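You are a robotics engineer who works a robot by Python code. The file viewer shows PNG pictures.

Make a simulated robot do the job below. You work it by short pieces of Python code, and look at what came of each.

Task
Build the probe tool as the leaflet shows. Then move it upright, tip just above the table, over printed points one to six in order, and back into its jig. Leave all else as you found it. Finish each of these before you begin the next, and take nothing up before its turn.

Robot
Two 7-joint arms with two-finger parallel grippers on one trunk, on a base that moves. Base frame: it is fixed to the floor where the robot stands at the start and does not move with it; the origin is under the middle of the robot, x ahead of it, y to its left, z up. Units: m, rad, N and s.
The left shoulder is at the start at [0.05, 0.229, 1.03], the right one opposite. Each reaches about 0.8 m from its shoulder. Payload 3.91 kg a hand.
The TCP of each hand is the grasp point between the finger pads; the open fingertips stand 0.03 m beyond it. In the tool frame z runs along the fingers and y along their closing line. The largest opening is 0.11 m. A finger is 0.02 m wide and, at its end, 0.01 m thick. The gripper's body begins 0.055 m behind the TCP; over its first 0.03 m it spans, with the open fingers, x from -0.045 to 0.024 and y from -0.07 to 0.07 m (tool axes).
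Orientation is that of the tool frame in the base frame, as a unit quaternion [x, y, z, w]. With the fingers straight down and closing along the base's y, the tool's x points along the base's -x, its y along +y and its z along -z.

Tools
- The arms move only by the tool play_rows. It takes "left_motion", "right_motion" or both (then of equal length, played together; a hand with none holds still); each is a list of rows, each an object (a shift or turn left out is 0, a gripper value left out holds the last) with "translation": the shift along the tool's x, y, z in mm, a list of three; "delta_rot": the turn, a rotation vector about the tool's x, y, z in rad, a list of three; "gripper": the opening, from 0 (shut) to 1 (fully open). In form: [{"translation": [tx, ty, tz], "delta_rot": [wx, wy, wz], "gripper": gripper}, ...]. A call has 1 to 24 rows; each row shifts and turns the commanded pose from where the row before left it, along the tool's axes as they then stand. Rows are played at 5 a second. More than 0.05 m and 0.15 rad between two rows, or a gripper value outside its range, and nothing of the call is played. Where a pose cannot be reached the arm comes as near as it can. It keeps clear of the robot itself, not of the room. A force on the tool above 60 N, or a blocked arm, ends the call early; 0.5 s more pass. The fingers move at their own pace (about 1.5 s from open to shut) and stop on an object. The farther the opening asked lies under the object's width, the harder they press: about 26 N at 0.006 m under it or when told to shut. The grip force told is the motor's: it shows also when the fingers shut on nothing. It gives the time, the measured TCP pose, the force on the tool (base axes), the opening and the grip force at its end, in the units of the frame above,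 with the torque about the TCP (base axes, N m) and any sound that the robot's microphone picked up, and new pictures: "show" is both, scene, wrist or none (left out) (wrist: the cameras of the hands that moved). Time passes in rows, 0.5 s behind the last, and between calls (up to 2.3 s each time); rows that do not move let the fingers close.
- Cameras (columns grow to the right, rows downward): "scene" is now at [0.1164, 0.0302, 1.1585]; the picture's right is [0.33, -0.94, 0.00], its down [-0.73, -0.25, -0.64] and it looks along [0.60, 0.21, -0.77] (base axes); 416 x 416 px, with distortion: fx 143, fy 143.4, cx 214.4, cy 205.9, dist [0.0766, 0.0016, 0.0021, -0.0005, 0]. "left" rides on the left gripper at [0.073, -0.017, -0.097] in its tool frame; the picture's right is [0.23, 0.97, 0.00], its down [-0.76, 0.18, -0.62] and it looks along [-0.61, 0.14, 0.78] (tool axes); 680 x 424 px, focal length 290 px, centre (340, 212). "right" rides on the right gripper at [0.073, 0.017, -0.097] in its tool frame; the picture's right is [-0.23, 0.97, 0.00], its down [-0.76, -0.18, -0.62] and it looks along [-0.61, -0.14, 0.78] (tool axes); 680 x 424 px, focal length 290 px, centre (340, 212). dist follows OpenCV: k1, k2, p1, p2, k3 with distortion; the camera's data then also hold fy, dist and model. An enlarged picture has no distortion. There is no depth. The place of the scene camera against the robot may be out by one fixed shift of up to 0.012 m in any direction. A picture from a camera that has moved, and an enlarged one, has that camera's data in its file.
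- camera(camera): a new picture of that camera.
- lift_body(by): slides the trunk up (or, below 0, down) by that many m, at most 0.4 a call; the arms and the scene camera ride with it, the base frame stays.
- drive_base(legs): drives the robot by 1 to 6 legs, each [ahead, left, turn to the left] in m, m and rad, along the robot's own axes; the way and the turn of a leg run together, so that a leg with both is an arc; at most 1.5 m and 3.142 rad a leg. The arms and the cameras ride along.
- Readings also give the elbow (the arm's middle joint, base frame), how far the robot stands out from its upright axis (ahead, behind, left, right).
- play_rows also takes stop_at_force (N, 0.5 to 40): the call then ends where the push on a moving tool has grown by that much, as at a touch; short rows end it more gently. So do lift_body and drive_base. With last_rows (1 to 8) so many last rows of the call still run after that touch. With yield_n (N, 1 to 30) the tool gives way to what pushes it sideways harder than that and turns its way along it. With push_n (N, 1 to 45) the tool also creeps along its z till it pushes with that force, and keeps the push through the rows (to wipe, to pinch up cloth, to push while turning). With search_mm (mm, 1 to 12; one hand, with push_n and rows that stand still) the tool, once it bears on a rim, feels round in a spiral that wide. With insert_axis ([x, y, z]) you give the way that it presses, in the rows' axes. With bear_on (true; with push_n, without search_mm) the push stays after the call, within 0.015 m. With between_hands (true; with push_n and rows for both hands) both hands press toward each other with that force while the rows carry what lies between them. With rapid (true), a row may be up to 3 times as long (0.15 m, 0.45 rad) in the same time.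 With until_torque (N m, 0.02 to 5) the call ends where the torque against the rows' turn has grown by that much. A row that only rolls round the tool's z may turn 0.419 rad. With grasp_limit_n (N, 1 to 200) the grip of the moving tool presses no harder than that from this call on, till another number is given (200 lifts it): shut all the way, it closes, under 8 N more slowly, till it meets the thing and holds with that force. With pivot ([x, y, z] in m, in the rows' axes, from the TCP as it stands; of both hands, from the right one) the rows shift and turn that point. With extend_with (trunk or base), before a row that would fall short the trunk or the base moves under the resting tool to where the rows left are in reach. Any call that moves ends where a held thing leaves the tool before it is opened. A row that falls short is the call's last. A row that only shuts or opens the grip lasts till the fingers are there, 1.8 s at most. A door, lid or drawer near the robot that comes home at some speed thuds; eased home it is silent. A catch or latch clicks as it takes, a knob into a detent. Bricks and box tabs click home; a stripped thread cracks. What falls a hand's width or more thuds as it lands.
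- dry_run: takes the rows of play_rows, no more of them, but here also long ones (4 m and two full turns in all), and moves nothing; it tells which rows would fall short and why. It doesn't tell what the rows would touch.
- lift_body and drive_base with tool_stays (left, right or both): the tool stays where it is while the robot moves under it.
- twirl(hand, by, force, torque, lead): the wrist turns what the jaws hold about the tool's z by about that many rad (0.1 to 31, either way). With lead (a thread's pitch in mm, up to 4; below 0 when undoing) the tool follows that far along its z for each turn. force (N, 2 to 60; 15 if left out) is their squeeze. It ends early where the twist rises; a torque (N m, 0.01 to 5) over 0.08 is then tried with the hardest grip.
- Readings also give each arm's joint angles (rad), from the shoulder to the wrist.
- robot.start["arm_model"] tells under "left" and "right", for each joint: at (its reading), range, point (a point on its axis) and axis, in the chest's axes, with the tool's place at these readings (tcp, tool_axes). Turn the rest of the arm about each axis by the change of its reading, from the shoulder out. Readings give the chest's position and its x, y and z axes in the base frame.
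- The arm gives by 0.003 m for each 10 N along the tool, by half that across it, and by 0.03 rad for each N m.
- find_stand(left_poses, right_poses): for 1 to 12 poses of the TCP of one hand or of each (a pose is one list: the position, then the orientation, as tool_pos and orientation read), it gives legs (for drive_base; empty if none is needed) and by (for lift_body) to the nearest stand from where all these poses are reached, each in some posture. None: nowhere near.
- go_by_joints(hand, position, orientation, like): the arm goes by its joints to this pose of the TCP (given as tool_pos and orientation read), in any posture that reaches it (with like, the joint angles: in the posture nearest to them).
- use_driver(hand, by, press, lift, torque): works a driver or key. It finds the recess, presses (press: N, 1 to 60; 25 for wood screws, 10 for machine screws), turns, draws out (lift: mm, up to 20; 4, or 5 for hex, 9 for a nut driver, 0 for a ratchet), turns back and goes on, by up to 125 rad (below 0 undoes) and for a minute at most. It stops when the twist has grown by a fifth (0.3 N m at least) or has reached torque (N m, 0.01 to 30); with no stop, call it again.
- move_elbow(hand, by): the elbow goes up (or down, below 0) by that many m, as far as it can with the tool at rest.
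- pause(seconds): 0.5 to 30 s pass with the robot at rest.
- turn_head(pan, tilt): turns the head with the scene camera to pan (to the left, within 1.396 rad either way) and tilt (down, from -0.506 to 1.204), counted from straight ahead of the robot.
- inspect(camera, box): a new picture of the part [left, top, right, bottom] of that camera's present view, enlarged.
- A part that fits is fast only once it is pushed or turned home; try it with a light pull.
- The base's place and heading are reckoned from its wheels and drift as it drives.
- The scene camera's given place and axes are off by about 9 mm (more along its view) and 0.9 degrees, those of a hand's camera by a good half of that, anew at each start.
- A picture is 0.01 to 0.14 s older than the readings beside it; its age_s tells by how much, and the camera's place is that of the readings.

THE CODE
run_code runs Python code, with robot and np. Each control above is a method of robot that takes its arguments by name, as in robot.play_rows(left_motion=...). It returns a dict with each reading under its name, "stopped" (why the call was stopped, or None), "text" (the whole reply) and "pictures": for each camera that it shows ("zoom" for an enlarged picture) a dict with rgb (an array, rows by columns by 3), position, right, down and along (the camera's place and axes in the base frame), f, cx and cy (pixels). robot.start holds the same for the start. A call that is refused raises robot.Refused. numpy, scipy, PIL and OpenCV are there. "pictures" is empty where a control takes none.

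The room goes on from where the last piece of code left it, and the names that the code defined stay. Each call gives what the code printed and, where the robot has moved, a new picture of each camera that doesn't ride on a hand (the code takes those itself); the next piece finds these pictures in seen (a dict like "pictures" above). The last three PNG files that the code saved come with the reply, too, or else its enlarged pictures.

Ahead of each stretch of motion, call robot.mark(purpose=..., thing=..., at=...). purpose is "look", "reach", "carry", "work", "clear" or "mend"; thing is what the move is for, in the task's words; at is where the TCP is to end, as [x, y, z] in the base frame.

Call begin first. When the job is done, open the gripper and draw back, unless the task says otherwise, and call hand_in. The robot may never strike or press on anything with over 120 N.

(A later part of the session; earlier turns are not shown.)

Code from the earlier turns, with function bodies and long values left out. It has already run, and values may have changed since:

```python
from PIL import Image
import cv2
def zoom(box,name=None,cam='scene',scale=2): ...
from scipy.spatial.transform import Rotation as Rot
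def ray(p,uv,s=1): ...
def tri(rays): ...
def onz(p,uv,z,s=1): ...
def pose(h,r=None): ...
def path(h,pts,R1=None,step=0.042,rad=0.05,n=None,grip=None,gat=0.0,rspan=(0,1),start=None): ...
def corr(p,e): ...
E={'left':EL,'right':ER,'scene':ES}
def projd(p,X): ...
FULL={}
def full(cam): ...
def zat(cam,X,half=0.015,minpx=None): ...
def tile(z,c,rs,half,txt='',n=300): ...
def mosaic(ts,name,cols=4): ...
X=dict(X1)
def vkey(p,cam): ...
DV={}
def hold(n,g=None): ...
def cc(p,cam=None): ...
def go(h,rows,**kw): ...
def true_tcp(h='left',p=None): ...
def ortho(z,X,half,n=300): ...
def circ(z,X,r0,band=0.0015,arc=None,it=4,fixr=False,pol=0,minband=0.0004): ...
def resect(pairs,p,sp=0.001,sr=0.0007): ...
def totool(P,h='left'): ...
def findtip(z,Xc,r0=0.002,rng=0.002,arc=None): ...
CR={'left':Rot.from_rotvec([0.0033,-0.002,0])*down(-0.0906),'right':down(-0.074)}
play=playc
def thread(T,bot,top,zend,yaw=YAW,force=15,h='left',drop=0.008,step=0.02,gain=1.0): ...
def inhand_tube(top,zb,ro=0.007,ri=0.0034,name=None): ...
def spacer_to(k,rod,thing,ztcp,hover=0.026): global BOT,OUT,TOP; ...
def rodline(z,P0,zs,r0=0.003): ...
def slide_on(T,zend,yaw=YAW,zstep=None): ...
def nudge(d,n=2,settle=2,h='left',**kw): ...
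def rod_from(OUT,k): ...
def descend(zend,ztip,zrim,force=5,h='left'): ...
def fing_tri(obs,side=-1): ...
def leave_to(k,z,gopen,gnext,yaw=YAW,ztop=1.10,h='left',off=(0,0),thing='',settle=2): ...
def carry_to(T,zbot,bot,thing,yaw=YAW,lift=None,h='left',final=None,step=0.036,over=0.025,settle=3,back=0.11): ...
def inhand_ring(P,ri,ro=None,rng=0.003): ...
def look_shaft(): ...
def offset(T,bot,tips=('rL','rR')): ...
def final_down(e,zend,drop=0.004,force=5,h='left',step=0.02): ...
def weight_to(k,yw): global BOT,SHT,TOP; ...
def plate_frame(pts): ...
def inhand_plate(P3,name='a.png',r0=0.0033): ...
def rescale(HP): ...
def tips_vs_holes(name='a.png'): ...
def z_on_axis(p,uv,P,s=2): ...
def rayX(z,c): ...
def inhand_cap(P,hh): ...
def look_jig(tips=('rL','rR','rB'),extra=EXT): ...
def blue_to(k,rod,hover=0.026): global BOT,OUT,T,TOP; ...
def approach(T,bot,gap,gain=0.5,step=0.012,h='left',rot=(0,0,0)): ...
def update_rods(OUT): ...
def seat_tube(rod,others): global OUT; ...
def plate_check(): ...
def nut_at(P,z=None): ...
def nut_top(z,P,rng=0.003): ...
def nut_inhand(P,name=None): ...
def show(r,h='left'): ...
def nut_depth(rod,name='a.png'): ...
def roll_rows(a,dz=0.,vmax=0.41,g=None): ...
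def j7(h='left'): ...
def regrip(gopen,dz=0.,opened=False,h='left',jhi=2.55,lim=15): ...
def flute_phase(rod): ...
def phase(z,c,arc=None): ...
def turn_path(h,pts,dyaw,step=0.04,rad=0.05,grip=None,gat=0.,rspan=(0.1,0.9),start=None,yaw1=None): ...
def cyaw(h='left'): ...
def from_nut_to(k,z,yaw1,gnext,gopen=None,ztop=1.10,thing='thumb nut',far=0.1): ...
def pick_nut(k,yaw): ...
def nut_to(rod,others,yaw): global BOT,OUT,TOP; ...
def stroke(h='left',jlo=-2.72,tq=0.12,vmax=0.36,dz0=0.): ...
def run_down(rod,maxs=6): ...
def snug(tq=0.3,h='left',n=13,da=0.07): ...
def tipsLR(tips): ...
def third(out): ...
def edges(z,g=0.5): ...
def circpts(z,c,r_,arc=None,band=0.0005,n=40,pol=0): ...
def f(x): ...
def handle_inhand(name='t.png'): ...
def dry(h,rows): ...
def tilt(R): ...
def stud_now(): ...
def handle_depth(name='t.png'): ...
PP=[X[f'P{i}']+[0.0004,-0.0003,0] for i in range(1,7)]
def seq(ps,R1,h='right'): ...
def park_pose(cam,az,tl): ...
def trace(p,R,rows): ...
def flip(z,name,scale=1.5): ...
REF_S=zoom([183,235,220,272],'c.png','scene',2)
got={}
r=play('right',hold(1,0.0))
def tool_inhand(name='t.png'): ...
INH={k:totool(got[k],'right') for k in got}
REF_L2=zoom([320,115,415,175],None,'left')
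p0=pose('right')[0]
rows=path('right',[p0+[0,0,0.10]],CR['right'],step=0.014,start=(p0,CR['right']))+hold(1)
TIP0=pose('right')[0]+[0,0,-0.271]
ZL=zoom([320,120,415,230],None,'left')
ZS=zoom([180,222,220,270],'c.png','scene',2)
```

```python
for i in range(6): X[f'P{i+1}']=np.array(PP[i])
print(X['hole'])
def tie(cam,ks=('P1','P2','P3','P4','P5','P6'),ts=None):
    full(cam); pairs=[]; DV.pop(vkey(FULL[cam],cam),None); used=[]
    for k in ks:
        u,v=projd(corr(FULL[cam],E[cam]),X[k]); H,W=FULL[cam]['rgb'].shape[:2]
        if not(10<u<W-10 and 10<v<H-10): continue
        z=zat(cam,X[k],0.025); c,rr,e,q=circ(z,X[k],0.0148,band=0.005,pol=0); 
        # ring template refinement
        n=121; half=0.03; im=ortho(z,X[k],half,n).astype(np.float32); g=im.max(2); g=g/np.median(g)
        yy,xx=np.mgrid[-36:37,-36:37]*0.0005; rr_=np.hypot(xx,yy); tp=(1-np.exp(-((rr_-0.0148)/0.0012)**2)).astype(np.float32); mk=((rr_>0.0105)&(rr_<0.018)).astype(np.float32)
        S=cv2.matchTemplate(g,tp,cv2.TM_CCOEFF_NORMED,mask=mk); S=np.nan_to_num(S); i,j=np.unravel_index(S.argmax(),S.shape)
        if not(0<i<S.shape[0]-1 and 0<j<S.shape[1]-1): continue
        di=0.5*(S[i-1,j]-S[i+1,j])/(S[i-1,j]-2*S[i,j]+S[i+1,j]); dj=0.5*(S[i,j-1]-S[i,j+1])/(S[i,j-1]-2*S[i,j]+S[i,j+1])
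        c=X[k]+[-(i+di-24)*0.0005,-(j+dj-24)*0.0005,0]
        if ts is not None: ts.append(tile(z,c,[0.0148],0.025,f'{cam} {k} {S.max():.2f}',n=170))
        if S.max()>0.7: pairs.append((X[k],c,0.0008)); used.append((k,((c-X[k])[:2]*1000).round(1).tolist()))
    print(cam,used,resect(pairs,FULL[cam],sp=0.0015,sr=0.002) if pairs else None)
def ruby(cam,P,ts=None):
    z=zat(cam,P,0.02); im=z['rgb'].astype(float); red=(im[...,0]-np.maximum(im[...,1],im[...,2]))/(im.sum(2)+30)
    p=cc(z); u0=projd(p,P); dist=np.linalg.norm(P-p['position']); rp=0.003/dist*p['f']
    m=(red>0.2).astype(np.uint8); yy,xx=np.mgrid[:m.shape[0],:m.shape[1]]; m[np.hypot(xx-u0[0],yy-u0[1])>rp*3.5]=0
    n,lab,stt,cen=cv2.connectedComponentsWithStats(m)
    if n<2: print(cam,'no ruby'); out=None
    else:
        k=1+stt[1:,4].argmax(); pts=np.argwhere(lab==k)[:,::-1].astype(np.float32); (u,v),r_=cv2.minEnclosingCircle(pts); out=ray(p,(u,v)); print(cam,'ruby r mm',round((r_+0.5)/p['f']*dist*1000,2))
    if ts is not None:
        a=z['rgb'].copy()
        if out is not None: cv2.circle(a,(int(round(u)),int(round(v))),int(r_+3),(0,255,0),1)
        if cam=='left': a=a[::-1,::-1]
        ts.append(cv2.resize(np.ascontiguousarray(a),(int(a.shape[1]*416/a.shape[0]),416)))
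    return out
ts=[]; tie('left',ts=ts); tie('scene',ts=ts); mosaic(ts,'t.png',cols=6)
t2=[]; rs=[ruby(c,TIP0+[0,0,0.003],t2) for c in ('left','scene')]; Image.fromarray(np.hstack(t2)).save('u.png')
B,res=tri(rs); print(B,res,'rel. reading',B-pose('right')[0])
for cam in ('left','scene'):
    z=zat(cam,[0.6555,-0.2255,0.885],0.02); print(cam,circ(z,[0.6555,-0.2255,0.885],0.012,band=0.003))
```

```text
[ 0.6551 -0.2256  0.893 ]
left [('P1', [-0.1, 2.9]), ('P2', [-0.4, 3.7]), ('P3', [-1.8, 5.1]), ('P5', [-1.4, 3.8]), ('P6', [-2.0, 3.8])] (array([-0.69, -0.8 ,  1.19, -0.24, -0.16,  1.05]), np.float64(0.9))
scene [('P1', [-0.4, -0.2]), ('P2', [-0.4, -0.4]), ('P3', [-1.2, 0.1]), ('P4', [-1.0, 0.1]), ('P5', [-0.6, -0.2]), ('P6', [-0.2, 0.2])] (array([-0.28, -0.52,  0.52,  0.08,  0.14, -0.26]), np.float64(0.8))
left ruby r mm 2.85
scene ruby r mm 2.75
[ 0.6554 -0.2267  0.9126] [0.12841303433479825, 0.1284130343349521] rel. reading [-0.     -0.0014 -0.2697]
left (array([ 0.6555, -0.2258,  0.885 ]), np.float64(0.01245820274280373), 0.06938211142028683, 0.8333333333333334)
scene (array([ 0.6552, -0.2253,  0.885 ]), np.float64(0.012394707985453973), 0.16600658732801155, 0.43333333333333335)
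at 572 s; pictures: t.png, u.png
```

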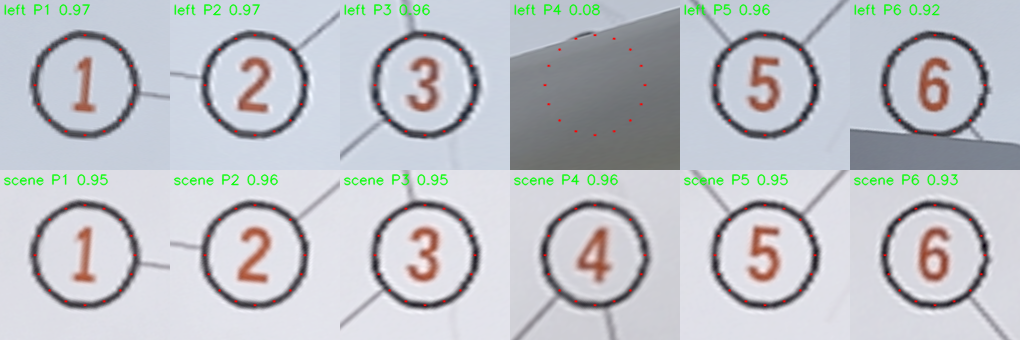

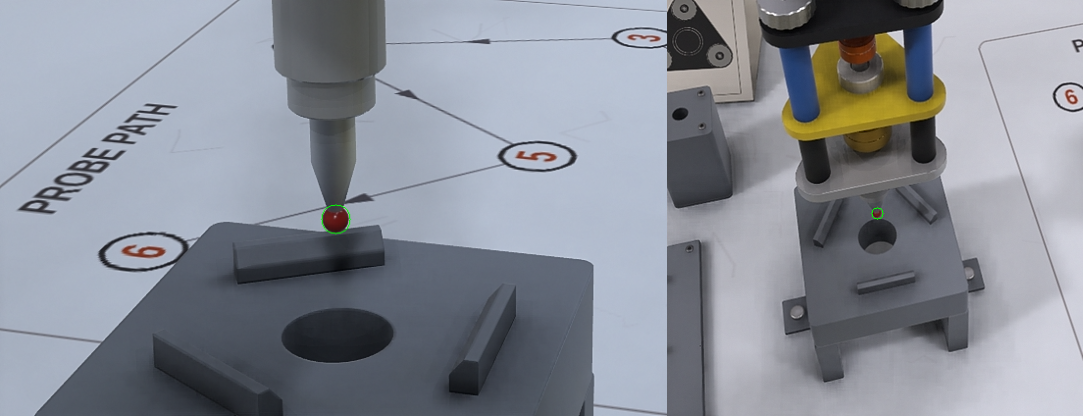

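```python
OFF=np.array([0.0,-0.0008,-0.2726]); GAP=0.0068
CMD=pose('right')[0].copy()
def tcp_for(P): return np.array([P[0],P[1],0.8004+GAP])-OFF
def check_tip(P,name='u.png'):
    tie('left'); tie('scene'); t2=[]; g=pose('right')[0]+OFF+[0,0,0.003]
    rs=[ruby(c,g,t2) for c in ('left','scene')]; Image.fromarray(np.hstack(t2)).save(name)
    t,R=pose('right'); B=None
    if all(x is not None for x in rs): B,res=tri(rs); how=f'two views {np.round(res,1)}'
    elif rs[0] is not None:
        o,d=rs[0]; g2=t+R.apply([-0.0003,0,0.2697]); B=o+d*np.dot(g2[:2]-o[:2],d[:2])/np.dot(d[:2],d[:2]); how='left view on the hand axis'
    if B is not None: print(f'TIP off centre {((B-P)[:2]*1000).round(1)} mm, gap {1000*(B[2]-0.0029-0.8004):.1f} mm ({how}); lean {np.degrees(np.linalg.norm(tilt(R))):.2f} deg; rel reading {((B-t)*1000).round(1)}')
    return B
t=tcp_for(PP[0]); d=(t-CMD)*[1,1,0]; d/=np.linalg.norm(d)
rows=path('right',[CMD+d*0.125,t+[0,0,0.04],t],CR['right'],step=0.02,rad=[0.035,0.025],start=(CMD,CR['right']))+hold(2)
print(len(rows),robot.dry_run(right_motion=rows[:24])['text']); print(trace(CMD,CR['right'],rows).round(3)[::2])
robot.mark(purpose='work',thing='probe tool over point one',at=t.round(4).tolist())
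r=go('right',rows); CMD=t
B=check_tip(PP[0])
```

```text
17 every row is in reach
[[ 0.651 -0.232  1.182]
 [ 0.631 -0.26   1.182]
 [ 0.608 -0.291  1.182]
 [ 0.586 -0.322  1.178]
 [ 0.567 -0.349  1.159]
 [ 0.55  -0.373  1.133]
 [ 0.541 -0.385  1.099]
 [ 0.541 -0.385  1.08 ]
 [ 0.541 -0.385  1.08 ]]
t=575.2 right p=[ 0.541  -0.3862  1.0803] rot=[-0.004  0.     0.098] err=[-4. -0. -2.] F=[0.4, 0.1, -9.2] T=[0.01, -0.01, -0.02] w=0.0282 gf=26.1 q=[ 1.5   1.1  -1.48  2.34  1.56 -1.61  1.06]
left [('P1', [-0.2, 2.8]), ('P3', [-1.9, 4.7]), ('P4', [-2.8, 5.0]), ('P5', [-1.5, 3.5]), ('P6', [-2.0, 3.6])] (array([-0.77, -0.66,  1.68, -0.35, -0.08,  0.99]), np.float64(0.8))
scene [('P2', [-0.7, -0.5]), ('P6', [-0.3, 0.3])] (array([ 0.19, -0.44, -0.21,  0.55, -0.19, -0.58]), np.float64(0.5))
left ruby r mm 2.91
scene ruby r mm 1.21
TIP off centre [-2.5  1.7] mm, gap 6.6 mm (two views [4.2 4.2]); lean 0.23 deg; rel reading [  -2.6    1.7 -270.4]
at 575 s; pictures: scene, u.png
```

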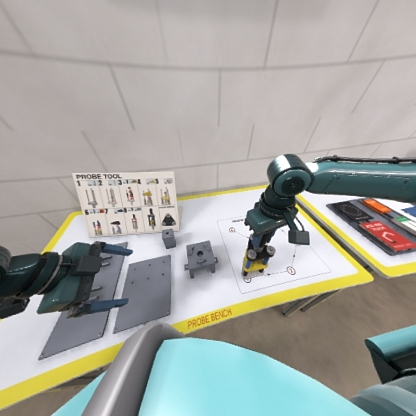

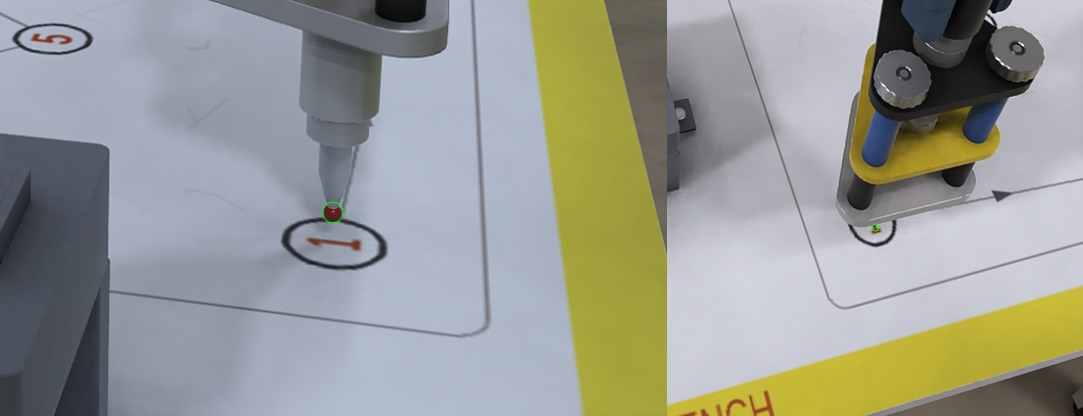

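```python
def check_tip(P,name='u.png'):
    tie('left'); t2=[]; t,R=pose('right'); g=t+R.apply([-0.0003,0,0.2697]); ry=ruby('left',g,t2); Image.fromarray(np.hstack(t2)).save(name)
    if ry is None: return None
    o,d=ry; B=o+d*np.dot(g[:2]-o[:2],d[:2])/np.dot(d[:2],d[:2])
    print(f'TIP off centre {((B-P)[:2]*1000).round(1)} mm, gap {1000*(B[2]-0.0029-0.8004):.1f} mm (by the arm: {1000*(g[2]-0.0029-0.8004):.1f}); lean {np.degrees(np.linalg.norm(tilt(R))):.2f} deg; seen - arm {((B-g)*1000).round(1)}')
    return B
B=check_tip(PP[0],'u1.png')
assert 0.004<B[2]-0.0029-0.8004<0.010 and np.linalg.norm((B-PP[0])[:2])<0.004
NAMES=['one','two','three','four','five','six']
def to_point(i,corr_=(0,0,0)):
    global CMD
    t=tcp_for(PP[i])+np.array(corr_); rows=path('right',[t],CR['right'],step=0.017,start=(CMD,CR['right']))+hold(2)
    robot.mark(purpose='work',thing=f'probe tool over point {NAMES[i]}',at=t.round(4).tolist())
    r=play('right',rows); assert not r['stopped']; CMD=t
    return check_tip(PP[i],f'u{i+1}.png')
B=to_point(1)
```

```text
left [('P1', [-0.2, 2.8]), ('P3', [-1.9, 4.7]), ('P4', [-2.8, 5.0]), ('P5', [-1.5, 3.5]), ('P6', [-2.0, 3.6])] (array([-0.77, -0.66,  1.68, -0.35, -0.08,  0.99]), np.float64(0.8))
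left ruby r mm 2.88
TIP off centre [ 1.2 -1.1] mm, gap 7.0 mm (by the arm: 7.3); lean 0.23 deg; seen - arm [ 0.8 -0.  -0.3]
t=578.5 right p=[ 0.516  -0.5735  1.0808] rot=[-0.004  0.     0.098] err=[-4. -0. -2.] F=[0.3, 0.1, -7.7] T=[-0.01, -0.02, 0.01] w=0.0282 gf=26.1 q=[ 1.42  1.66 -1.4   2.17  1.59 -1.58  0.34]
left [('P1', [-0.1, 2.9]), ('P2', [-0.5, 3.7]), ('P3', [-1.9, 5.0]), ('P4', [-2.9, 5.3]), ('P5', [-1.5, 3.8]), ('P6', [-2.0, 3.8])] (array([-0.72, -0.87,  1.51, -0.38, -0.01,  1.1 ]), np.float64(0.8))
left ruby r mm 2.73
TIP off centre [ 2.  -0.3] mm, gap 6.8 mm (by the arm: 7.8); lean 0.23 deg; seen - arm [ 0.5 -0.  -1. ]
at 578 s; pictures: scene, u1.png, u2.png
```

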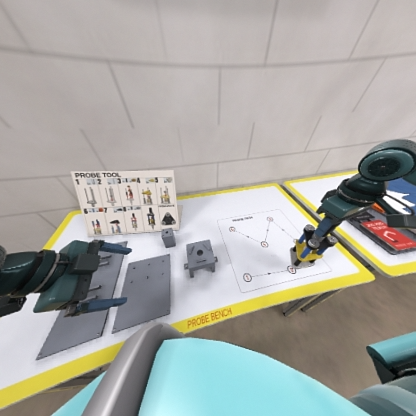

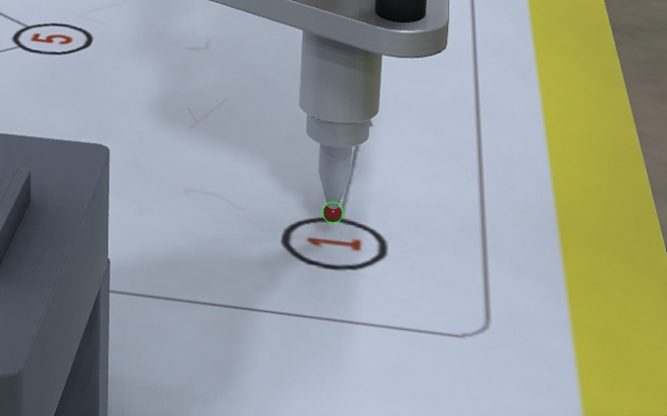

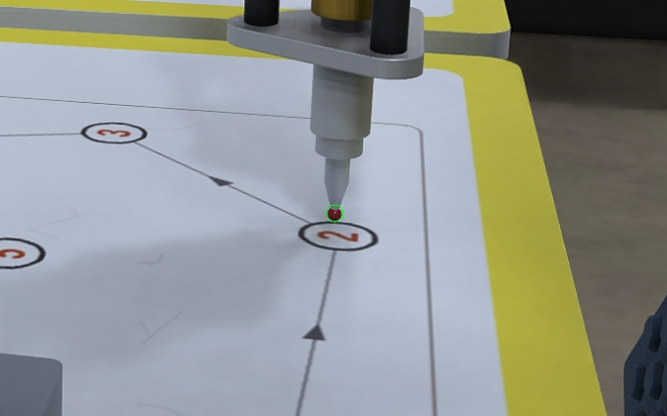

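```python
B=to_point(2,(-0.0005,0,0))
assert B is not None and 0.0035<B[2]-0.0029-0.8004<0.010 and np.linalg.norm((B-PP[2])[:2])<0.005
B=to_point(3,(-0.0005,0,0))
```

```text
t=581.9 right p=[ 0.6154 -0.6927  1.0805] rot=[-0.004  0.     0.098] err=[-4. -0. -2.] F=[0.3, 0.5, -6.6] T=[0.0, -0.02, 0.01] w=0.0282 gf=25.6 q=[ 1.41  1.4  -1.36  1.5   1.54 -1.62 -0.07]
left [('P1', [1.3, 1.3]), ('P2', [1.0, 1.4]), ('P3', [0.3, 2.3]), ('P4', [-0.1, 2.6]), ('P5', [0.6, 1.6]), ('P6', [0.5, 2.0])] (array([-0.32, -0.36,  0.36, -1.23, -0.18,  0.43]), np.float64(0.7))
left ruby r mm 2.58
TIP off centre [2.6 0.4] mm, gap 7.8 mm (by the arm: 7.5); lean 0.23 deg; seen - arm [2.4 0.1 0.3]
t=585.0 right p=[ 0.7778 -0.6574  1.0812] rot=[-0.004  0.     0.098] err=[-4. -0. -2.] F=[-0.2, 0.6, -8.8] T=[0.0, 0.01, -0.03] w=0.0282 gf=26.3 q=[ 1.49  0.78 -1.33  0.72  1.39 -1.65 -0.24]
left [('P1', [1.3, 1.3]), ('P2', [1.1, 1.4]), ('P3', [0.3, 2.4]), ('P4', [-0.2, 2.7]), ('P5', [0.6, 1.7]), ('P6', [0.4, 2.1])] (array([-0.33, -0.41,  0.35, -1.24, -0.16,  0.46]), np.float64(0.7))
left ruby r mm 2.73
TIP off centre [0.4 0. ] mm, gap 8.0 mm (by the arm: 8.2); lean 0.23 deg; seen - arm [ 1.4  0.4 -0.2]
at 585 s; pictures: scene, u3.png, u4.png
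```

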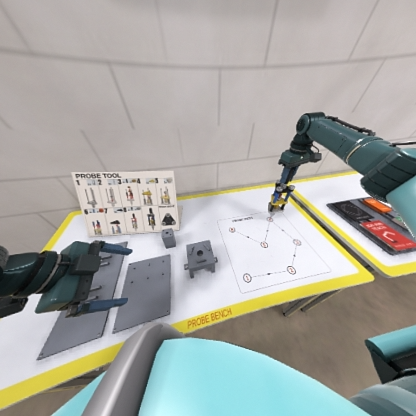

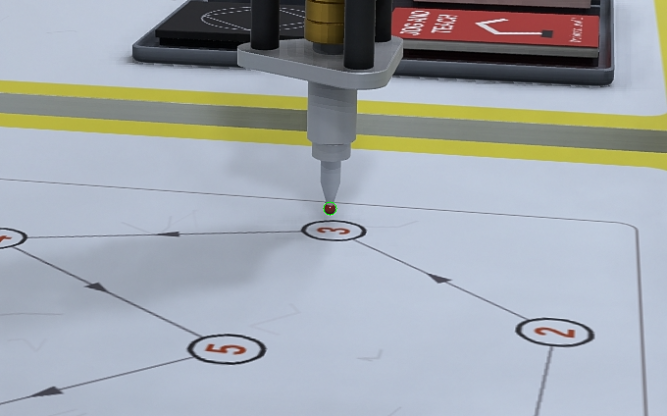

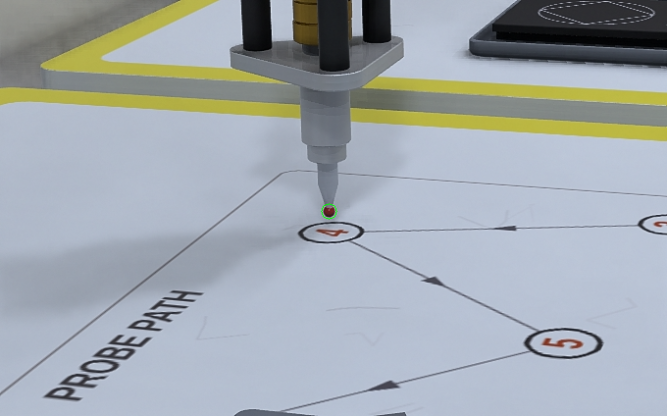

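```python
B=to_point(4,(-0.001,0,-0.0007))
assert B is not None and 0.0035<B[2]-0.0029-0.8004<0.010 and np.linalg.norm((B-PP[4])[:2])<0.005
B=to_point(5,(-0.0005,0,-0.0007))
AX,G=tool_inhand(None)
```

```text
t=588.1 right p=[ 0.6477 -0.5353  1.08  ] rot=[-0.004  0.     0.098] err=[-4. -0. -2.] F=[0.1, -0.3, -8.1] T=[0.02, 0.03, 0.0] w=0.0282 gf=26.1 q=[ 1.4   1.2  -1.34  1.79  1.52 -1.66  0.41]
left [('P1', [1.3, 1.4]), ('P2', [1.1, 1.5]), ('P3', [0.3, 2.4]), ('P4', [-0.2, 2.8]), ('P5', [0.6, 1.8]), ('P6', [0.4, 2.2])] (array([-0.35, -0.43,  0.34, -1.25, -0.19,  0.46]), np.float64(0.7))
left ruby r mm 2.68
TIP off centre [-1.3 -0.4] mm, gap 7.5 mm (by the arm: 7.0); lean 0.23 deg; seen - arm [-0.6 -0.1  0.5]
t=591.0 right p=[ 0.7781 -0.4263  1.0789] rot=[-0.004  0.     0.098] err=[-4. -0. -2.] F=[0.0, 0.1, -9.0] T=[-0.01, 0.01, 0.04] w=0.0282 gf=26.6 q=[ 1.46  0.64 -1.36  1.27  1.44 -1.68  0.44]
left [('P1', [1.3, 1.3]), ('P2', [1.1, 1.4]), ('P3', [0.3, 2.4]), ('P4', [-0.2, 2.7]), ('P5', [0.6, 1.7]), ('P6', [0.5, 2.1])] (array([-0.33, -0.4 ,  0.34, -1.25, -0.16,  0.46]), np.float64(0.7))
left ruby r mm 2.91
TIP off centre [1.  0.3] mm, gap 6.0 mm (by the arm: 5.9); lean 0.23 deg; seen - arm [1.  0.4 0.1]
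in hand: axis [-0.55 -0.56 48.72] yaw -0.1911 | hand [ 0.7792 -0.425   1.0791] [-0.0017  0.0016  0.    ]
at 591 s; pictures: scene, u5.png, u6.png
```

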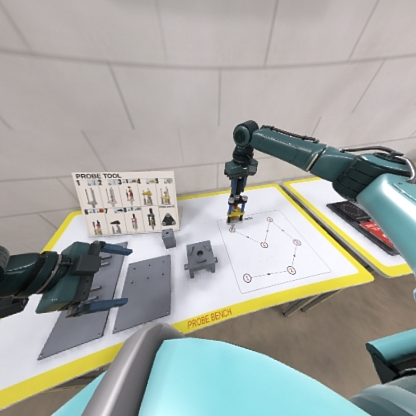

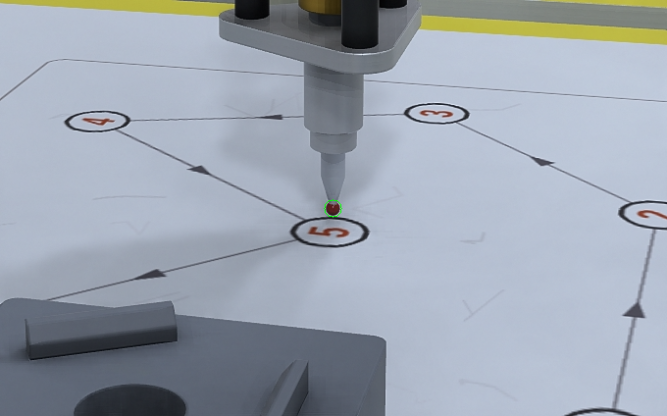

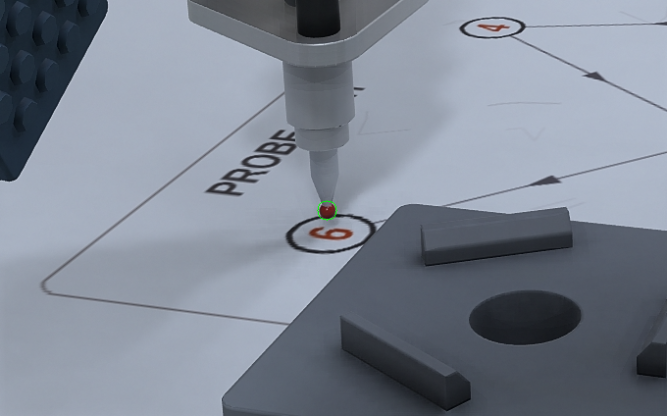

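```python
t=np.array([0.6553,-0.2248,1.170]); d=(t-CMD)*[1,1,0]; d/=np.linalg.norm(d)
rows=path('right',[CMD+[0,0,0.03],np.r_[(CMD+d*0.07)[:2],1.188],[t[0],t[1],1.188],t],CR['right'],step=0.021,rad=[0.015,0.05,0.01],start=(CMD,CR['right']))+hold(1)
print(len(rows),robot.dry_run(right_motion=rows[:24])['text']); print((trace(CMD,CR['right'],rows)+OFF).round(3))
robot.mark(purpose='carry',thing='probe tool',at=[0.6553,-0.2248,1.083])
r=go('right',rows); CMD=t
def over_jig(zg=0.2697):
    tie('left'); tie('scene'); t2=[]; t,R=pose('right'); g=t+R.apply([-0.0003,0,zg])
    rs=[ruby(c,g,t2) for c in ('left','scene')]; Image.fromarray(np.hstack(t2)).save('u.png')
    hs=[]
    for cam in ('left','scene'):
        z=zat(cam,[0.6555,-0.2255,0.885],0.02); c,rr,e,q=circ(z,[0.6554,-0.2256,0.885],0.01245,band=0.0015,fixr=True); print(cam,'hole',c,q); hs.append(c)
    B,res=tri(rs); print('ruby',B,res,'ruby - hole',((B-np.mean(hs,0))*1000).round(1),'rel. reading',((B-t)*1000).round(1)); return B,np.mean(hs,0)
B,Hc=over_jig()
```

```text
18 every row is in reach
[[ 0.778 -0.427  0.815]
 [ 0.777 -0.426  0.831]
 [ 0.772 -0.418  0.848]
 [ 0.765 -0.407  0.864]
 [ 0.758 -0.395  0.879]
 [ 0.751 -0.383  0.893]
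 [ 0.742 -0.368  0.904]
 [ 0.732 -0.352  0.911]
 [ 0.722 -0.335  0.915]
 [ 0.711 -0.318  0.915]
 [ 0.701 -0.3    0.915]
 [ 0.69  -0.283  0.915]
 [ 0.68  -0.265  0.915]
 [ 0.669 -0.248  0.915]
 [ 0.658 -0.231  0.915]
 [ 0.655 -0.226  0.904]
 [ 0.655 -0.226  0.897]
 [ 0.655 -0.226  0.897]]
t=595.5 right p=[ 0.6548 -0.2253  1.1712] rot=[-0.004  0.     0.098] err=[-4. -0. -2.] F=[-0.1, -0.4, -9.3] T=[0.04, 0.0, 0.01] w=0.0282 gf=26.3 q=[ 1.7   0.41 -1.43  1.73  1.72 -1.74  1.16]
left [('P1', [1.3, 1.2]), ('P2', [1.0, 1.3]), ('P3', [0.3, 2.3]), ('P5', [0.6, 1.6]), ('P6', [0.5, 2.0])] (array([-0.29, -0.29,  0.11, -1.08, -0.26,  0.38]), np.float64(0.8))
scene [('P1', [-0.5, -0.2]), ('P2', [-0.7, -0.5]), ('P3', [-1.2, 0.1]), ('P4', [-1.1, 0.1]), ('P5', [-0.5, -0.2]), ('P6', [-0.3, 0.2])] (array([-0.33, -0.59,  0.51,  0.19,  0.13, -0.4 ]), np.float64(0.8))
left ruby r mm 2.85
scene ruby r mm 2.85
left hole [ 0.6555 -0.226   0.885 ] 0.8777777777777778
scene hole [ 0.6553 -0.2255  0.885 ] 0.5111111111111111
ruby [ 0.6552 -0.2271  0.9008] [0.3767898291601837, 0.37678982916009485] ruby - hole [-0.2 -1.4 15.8] rel. reading [   0.4   -1.8 -270.4]
at 596 s; pictures: scene, u.png
```

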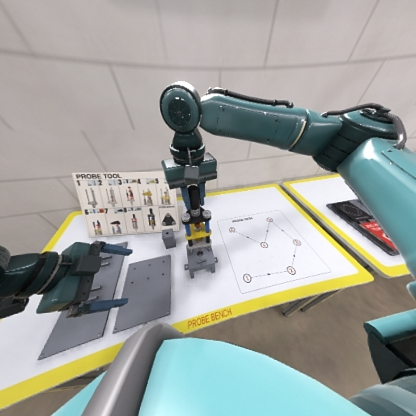

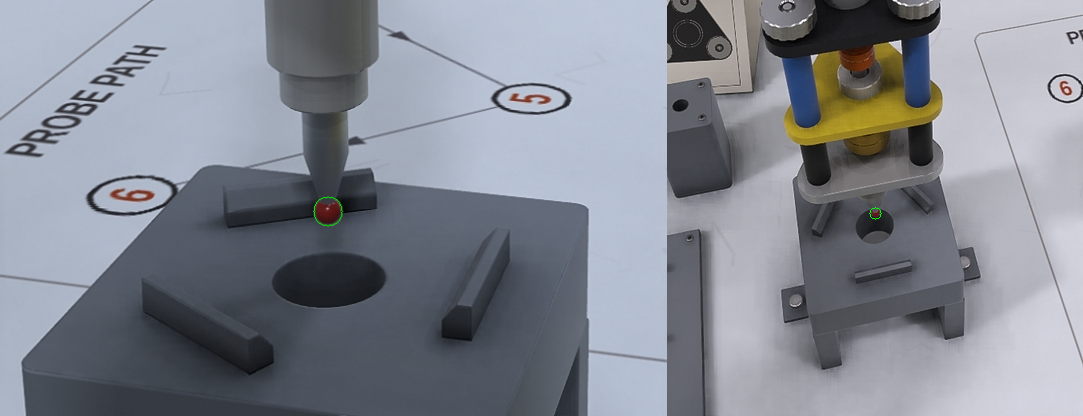

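```python
CR1=Rot.from_rotvec([0.0015,0,0])*CR['right']
t1=CMD+[0.0001,0.0005,-0.02]; t2=np.array([t1[0],t1[1],1.0795])
rows=path('right',[t1,t2],CR1,step=0.02,rad=0.005,rspan=(0,0.25),start=(CMD,CR['right']))
r=play('right',rows,stop_at_force=5)
AX,G=tool_inhand(None)
full('left'); z=zoom([320,115,415,175],None,'left'); flip(z,'b.png'); z=zoom([183,235,220,272],'c.png','scene',2)
```

```text
t=598.5 right p=[ 0.6553 -0.226   1.1189] rot=[-0.004  0.     0.098] err=[-5. -0. -2.] F=[-0.3, -0.2, -8.2] T=[0.0, -0.01, -0.02] w=0.0282 gf=26.1 q=[ 1.61  0.43 -1.49  1.76  1.62 -1.66  1.17]
  stopped in row 5 (right hand): the force on the tool changed by as much as was asked; the commanded pose now lies on the row's line, as far along as the tool got
in hand: axis [-0.56 -0.57 48.7 ] yaw -0.1914 | hand [ 0.6548 -0.2247  1.1194] [-0.0004  0.0014  0.    ]
at 599 s; pictures: scene, b.png, c.png
```

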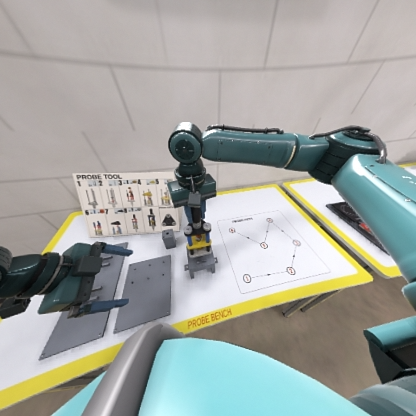

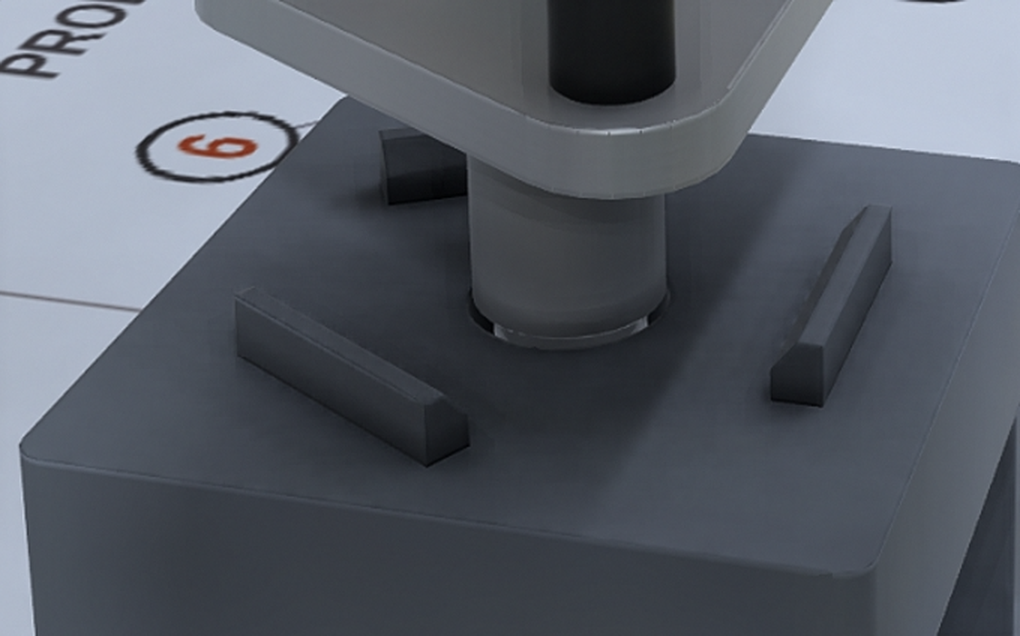

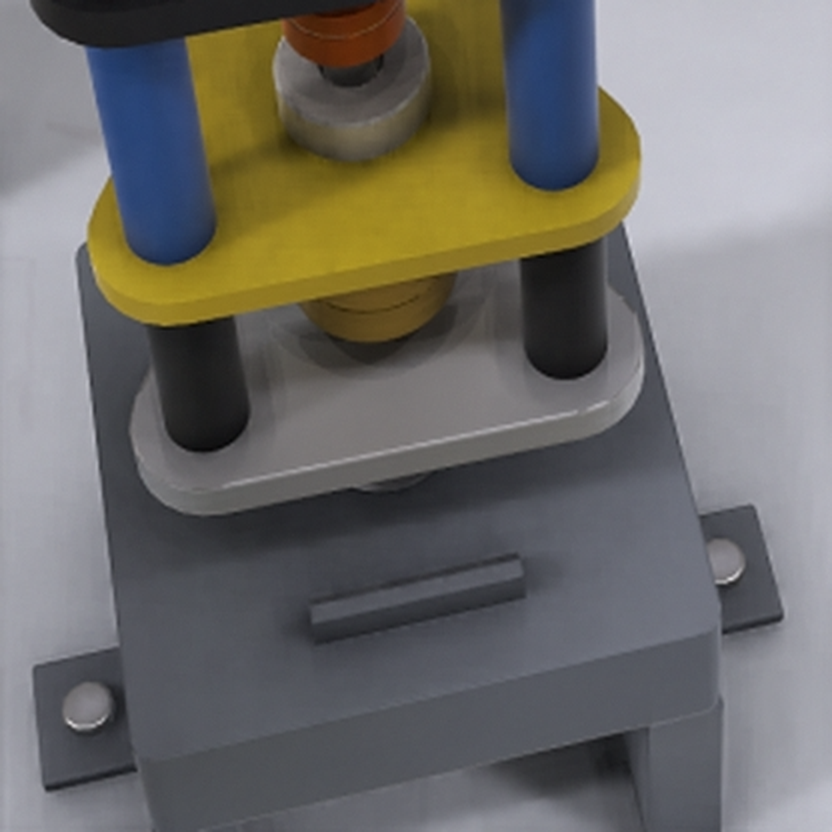

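```python
NS=z; NS['cam']='scene'; REF_S['cam']='scene'; REF_L2['cam']='left'
NL=zoom([320,115,415,200],None,'left'); NL['cam']='left'
def local(z,statics,name):
    """shift of static marks, by template match on plane-rectified patches"""
    return [ortho(z,P,0.008,161) for P in statics]
def foot(z,P,r0=0.0068):
    o=cc(z)['position']; az=np.arctan2(o[1]-P[1],o[0]-P[0]); c,rr,e,q=circ(z,P,r0,band=0.0015,arc=(az-1.45,az+1.45),pol=1); c,rr,e,q=circ(z,c,rr,band=0.0004,arc=(az-1.45,az+1.45),pol=1); return c,rr,q
def shift(za,zb,P,half=0.009):
    a=ortho(za,P,half,181).astype(np.float32).mean(2); b=ortho(zb,P,half,181).astype(np.float32).mean(2)
    ga=cv2.GaussianBlur(a,(0,0),1.5)-cv2.GaussianBlur(a,(0,0),6); gb=cv2.GaussianBlur(b,(0,0),1.5)-cv2.GaussianBlur(b,(0,0),6)
    S=cv2.matchTemplate(gb,ga[35:-35,35:-35],cv2.TM_CCOEFF_NORMED); i,j=np.unravel_index(S.argmax(),S.shape); px=2*half/180
    return np.array([-(i-35)*px,-(j-35)*px,0]),S.max()
DZ=0.0365; rays_ref={};rays_now={}; ts=[]
for cam,za,zb,stat in (('scene',REF_S,NS,[onz(cc(REF_S),(313,620),0.889,2),onz(cc(REF_S),(522,570),0.889,2)]),('left',REF_L2,NL,[onz(cc(REF_L2),(1019-440,635-430),0.889,1.5),onz(cc(REF_L2),(1019-800,635-375),0.889,1.5)])):
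    sh=[shift(za,zb,P) for P in stat]; print(cam,'static shift',[((s*1000).round(2),round(float(q),2)) for s,q in sh]); s0=np.mean([s for s,q in sh],0)
    for k in (('rL','rR') if cam=='scene' else ('rL','rR','rB')):
        P=np.r_[X[k][:2],0.893]; c,rr,q=foot(za,P); c2,rr2,q2=foot(zb,P+[0,-0.0005,DZ]); ts+=[tile(za,c,[rr],0.012,f'{cam} {k} ref',n=200),tile(zb,c2,[rr2],0.012,'now',n=200)]
        o=cc(za)['position']; rays_ref[cam,k]=(o,(c-o)/np.linalg.norm(c-o)); o=cc(zb)['position']; rays_now[cam,k]=(o-s0,(c2-o)/np.linalg.norm(c2-o))
        print(k,round(rr*1000,2),round(rr2*1000,2),q,q2,((c2-s0-c)*1000).round(2))
for k in ('rL','rR'):
    a=tri([rays_ref[c,k] for c in ('scene','left')]); b=tri([rays_now[c,k] for c in ('scene','left')]); print(k,a,b,((b[0]-a[0])*1000).round(2))
mosaic(ts,'t.png',cols=4)
zz=zoom([350,138,386,166],None,'left'); flip(zz,'b.png')
```

```text
scene static shift [(array([-0.1,  0. ,  0. ]), 0.86), (array([-0.1,  0.1,  0. ]), 0.91)]
rL 6.88 6.86 0.8142857142857143 0.9 [-0.23 -0.54 36.5 ]
rR 6.89 6.82 0.8857142857142857 0.8714285714285714 [-0.35 -0.51 36.5 ]
left static shift [(array([-0.2,  0.8,  0. ]), 0.85), (array([-0.2,  0.9,  0. ]), 0.81)]
rL 6.82 6.7 0.9428571428571428 0.7571428571428571 [-0.2  0.7 36.5]
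rR 6.73 6.73 0.8142857142857143 0.6857142857142857 [-0.3   0.37 36.5 ]
rB 6.75 6.59 0.9142857142857143 0.7571428571428571 [-0.54  0.84 36.5 ]
rL (array([ 0.6424, -0.1947,  0.8929]), [0.548554510053059, 0.5485545100532401]) (array([ 0.6425, -0.1952,  0.9288]), [0.52791409908135, 0.5279140990812472]) [ 0.12 -0.54 35.89]
rR (array([ 0.6365, -0.2539,  0.8928]), [0.5764372663542231, 0.5764372663542083]) (array([ 0.6363, -0.2545,  0.9289]), [0.5689120915362288, 0.5689120915358256]) [-0.12 -0.55 36.12]
at 599 s; pictures: t.png, b.png
```

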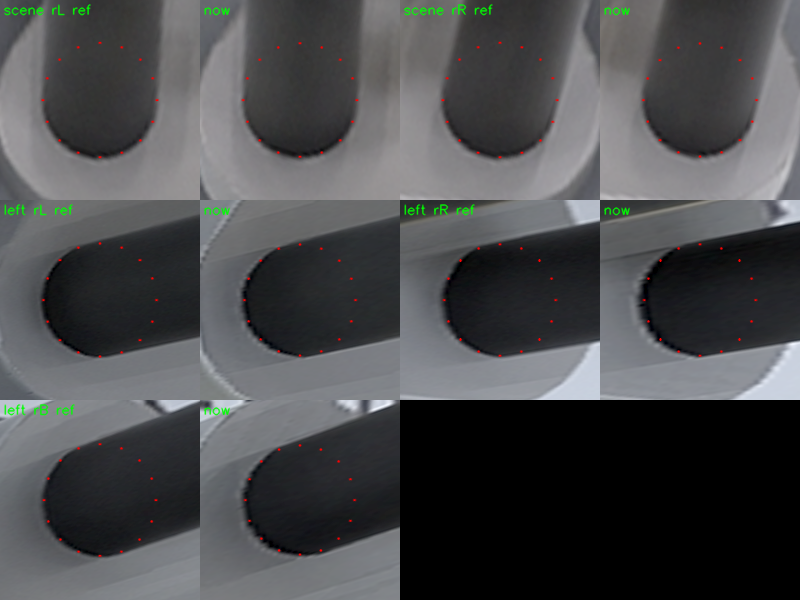

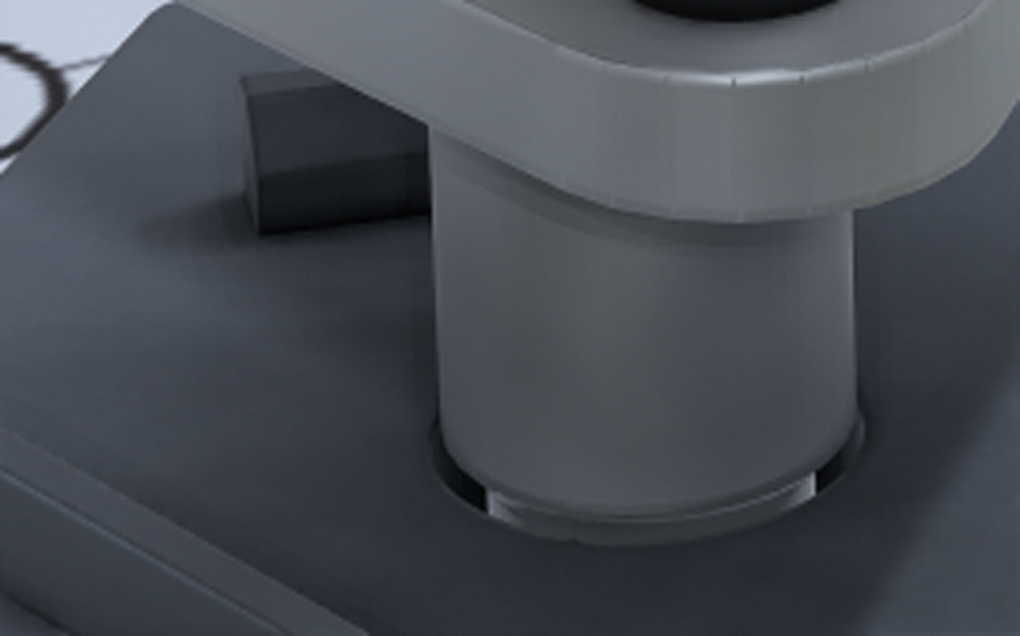

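```python
p0=pose('right')[0]
t1=p0+[0,0.0007,0]; t2=np.array([t1[0],t1[1],1.0795])
rows=path('right',[t1],CR['right'],n=1,start=(p0,CR['right']))+path('right',[t1+[0,0,-0.004]],CR['right'],n=2,start=(t1,CR['right']))+path('right',[t2],CR['right'],step=0.005,start=(t1+[0,0,-0.004],CR['right']))
r=play('right',rows,stop_at_force=5)
AX,G=tool_inhand(None)
full('left'); z=zoom([320,115,415,175],None,'left'); flip(z,'b.png'); z=zoom([183,235,220,272],'c.png','scene',2)
```

```text
t=601.6 right p=[ 0.656  -0.2233  1.0836] rot=[-0.004  0.     0.098] err=[-5. -0. -2.] F=[0.3, 0.3, -7.0] T=[0.0, 0.06, 0.0] w=0.0282 gf=26.2 q=[ 1.54  0.43 -1.52  1.77  1.55 -1.61  1.17]
  stopped in row 12 (right hand): the force on the tool changed by as much as was asked; the commanded pose now lies on the row's line, as far along as the tool got
in hand: axis [-0.56 -0.58 48.69] yaw -0.1917 | hand [ 0.6558 -0.2237  1.084 ] [-0.0007  0.0043  0.    ]
at 602 s; pictures: scene, b.png, c.png
```

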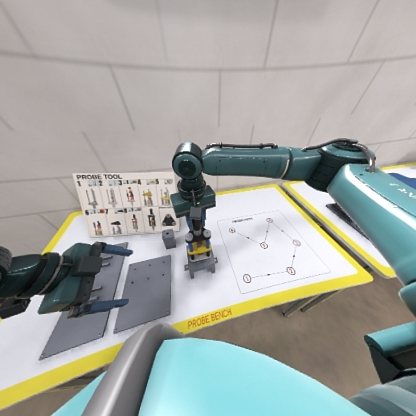

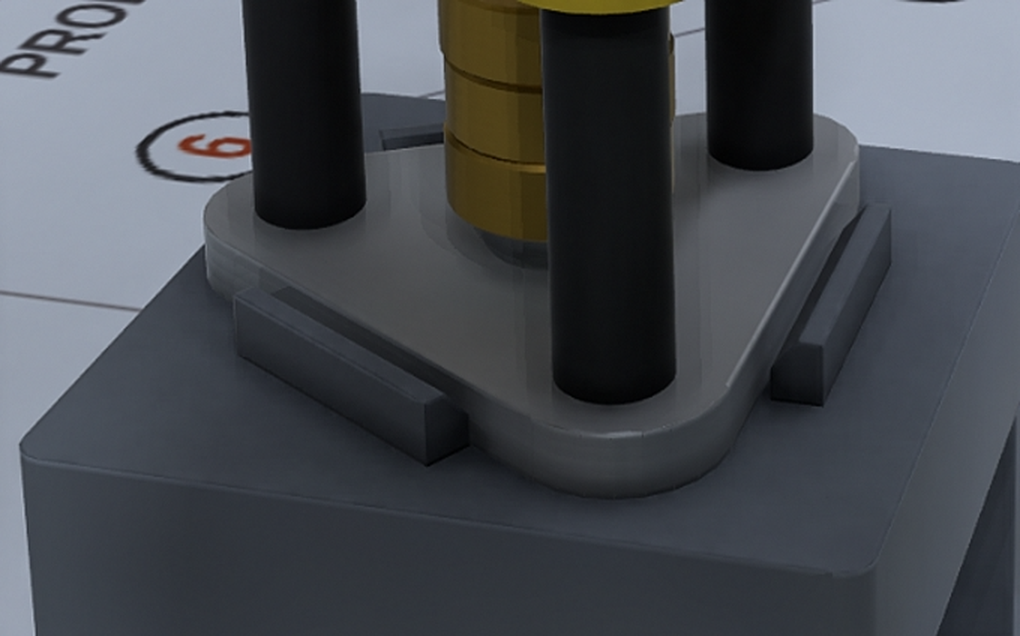

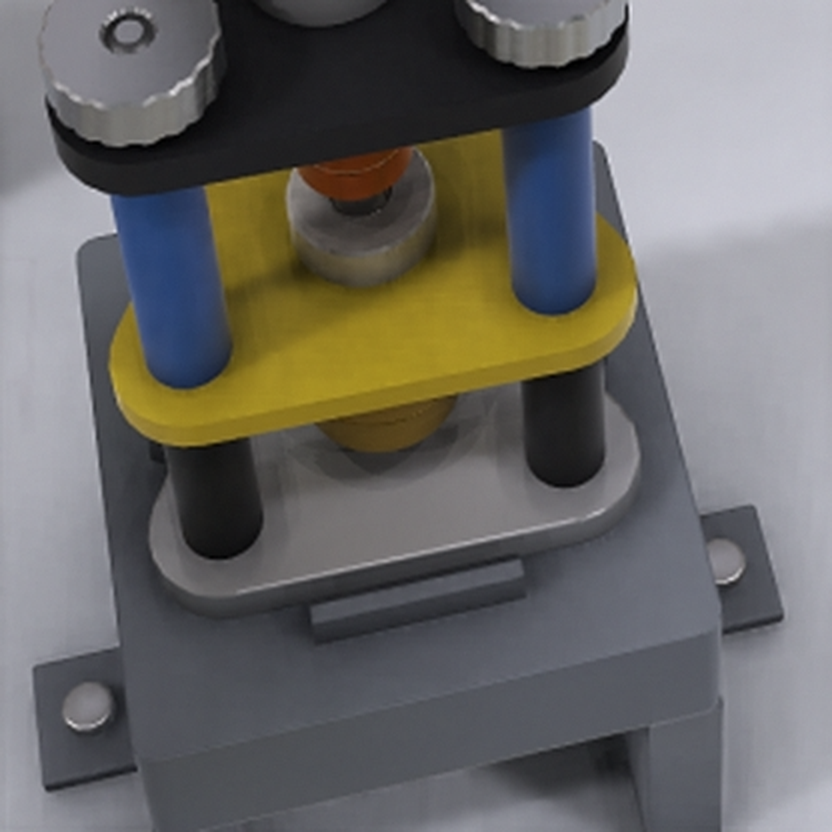

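```python
p0=pose('right')[0]; t=np.array([0.575,-0.43,1.15])
rows=hold(1,0.55)+path('right',[p0+[0,0,0.09],t],CR['right'],step=0.032,rad=0.025,grip=1.0,gat=0.1,start=(p0,CR['right']))
print(trace(p0,CR['right'],rows).round(3))
robot.mark(purpose='clear',thing='probe tool',at=t.tolist())
r=play('right',rows)
full('left'); z=zoom([290,70,450,290],None,'left'); flip(z,'a.png',1.6); z=zoom([320,115,415,175],None,'left'); flip(z,'b.png'); z=zoom([60,160,340,400],'c.png','scene',2.4)
```

```text
[[ 0.656 -0.223  1.084]
 [ 0.656 -0.223  1.095]
 [ 0.656 -0.223  1.119]
 [ 0.656 -0.223  1.149]
 [ 0.65  -0.238  1.171]
 [ 0.64  -0.265  1.169]
 [ 0.629 -0.293  1.166]
 [ 0.618 -0.32   1.163]
 [ 0.607 -0.348  1.159]
 [ 0.597 -0.375  1.156]
 [ 0.586 -0.403  1.153]
 [ 0.579 -0.421  1.151]
 [ 0.575 -0.43   1.15 ]]
t=605.2 right p=[ 0.5727 -0.4308  1.1514] rot=[-0.002 -0.002  0.098] err=[-3. -2. -2.] F=[-0.1, 0.8, -0.7] T=[0.0, 0.01, 0.02] w=0.11 gf=0.1 q=[ 1.63  1.16 -1.37  2.17  1.74 -1.77  0.86]
at 605 s; pictures: scene, a.png, b.png, c.png
```

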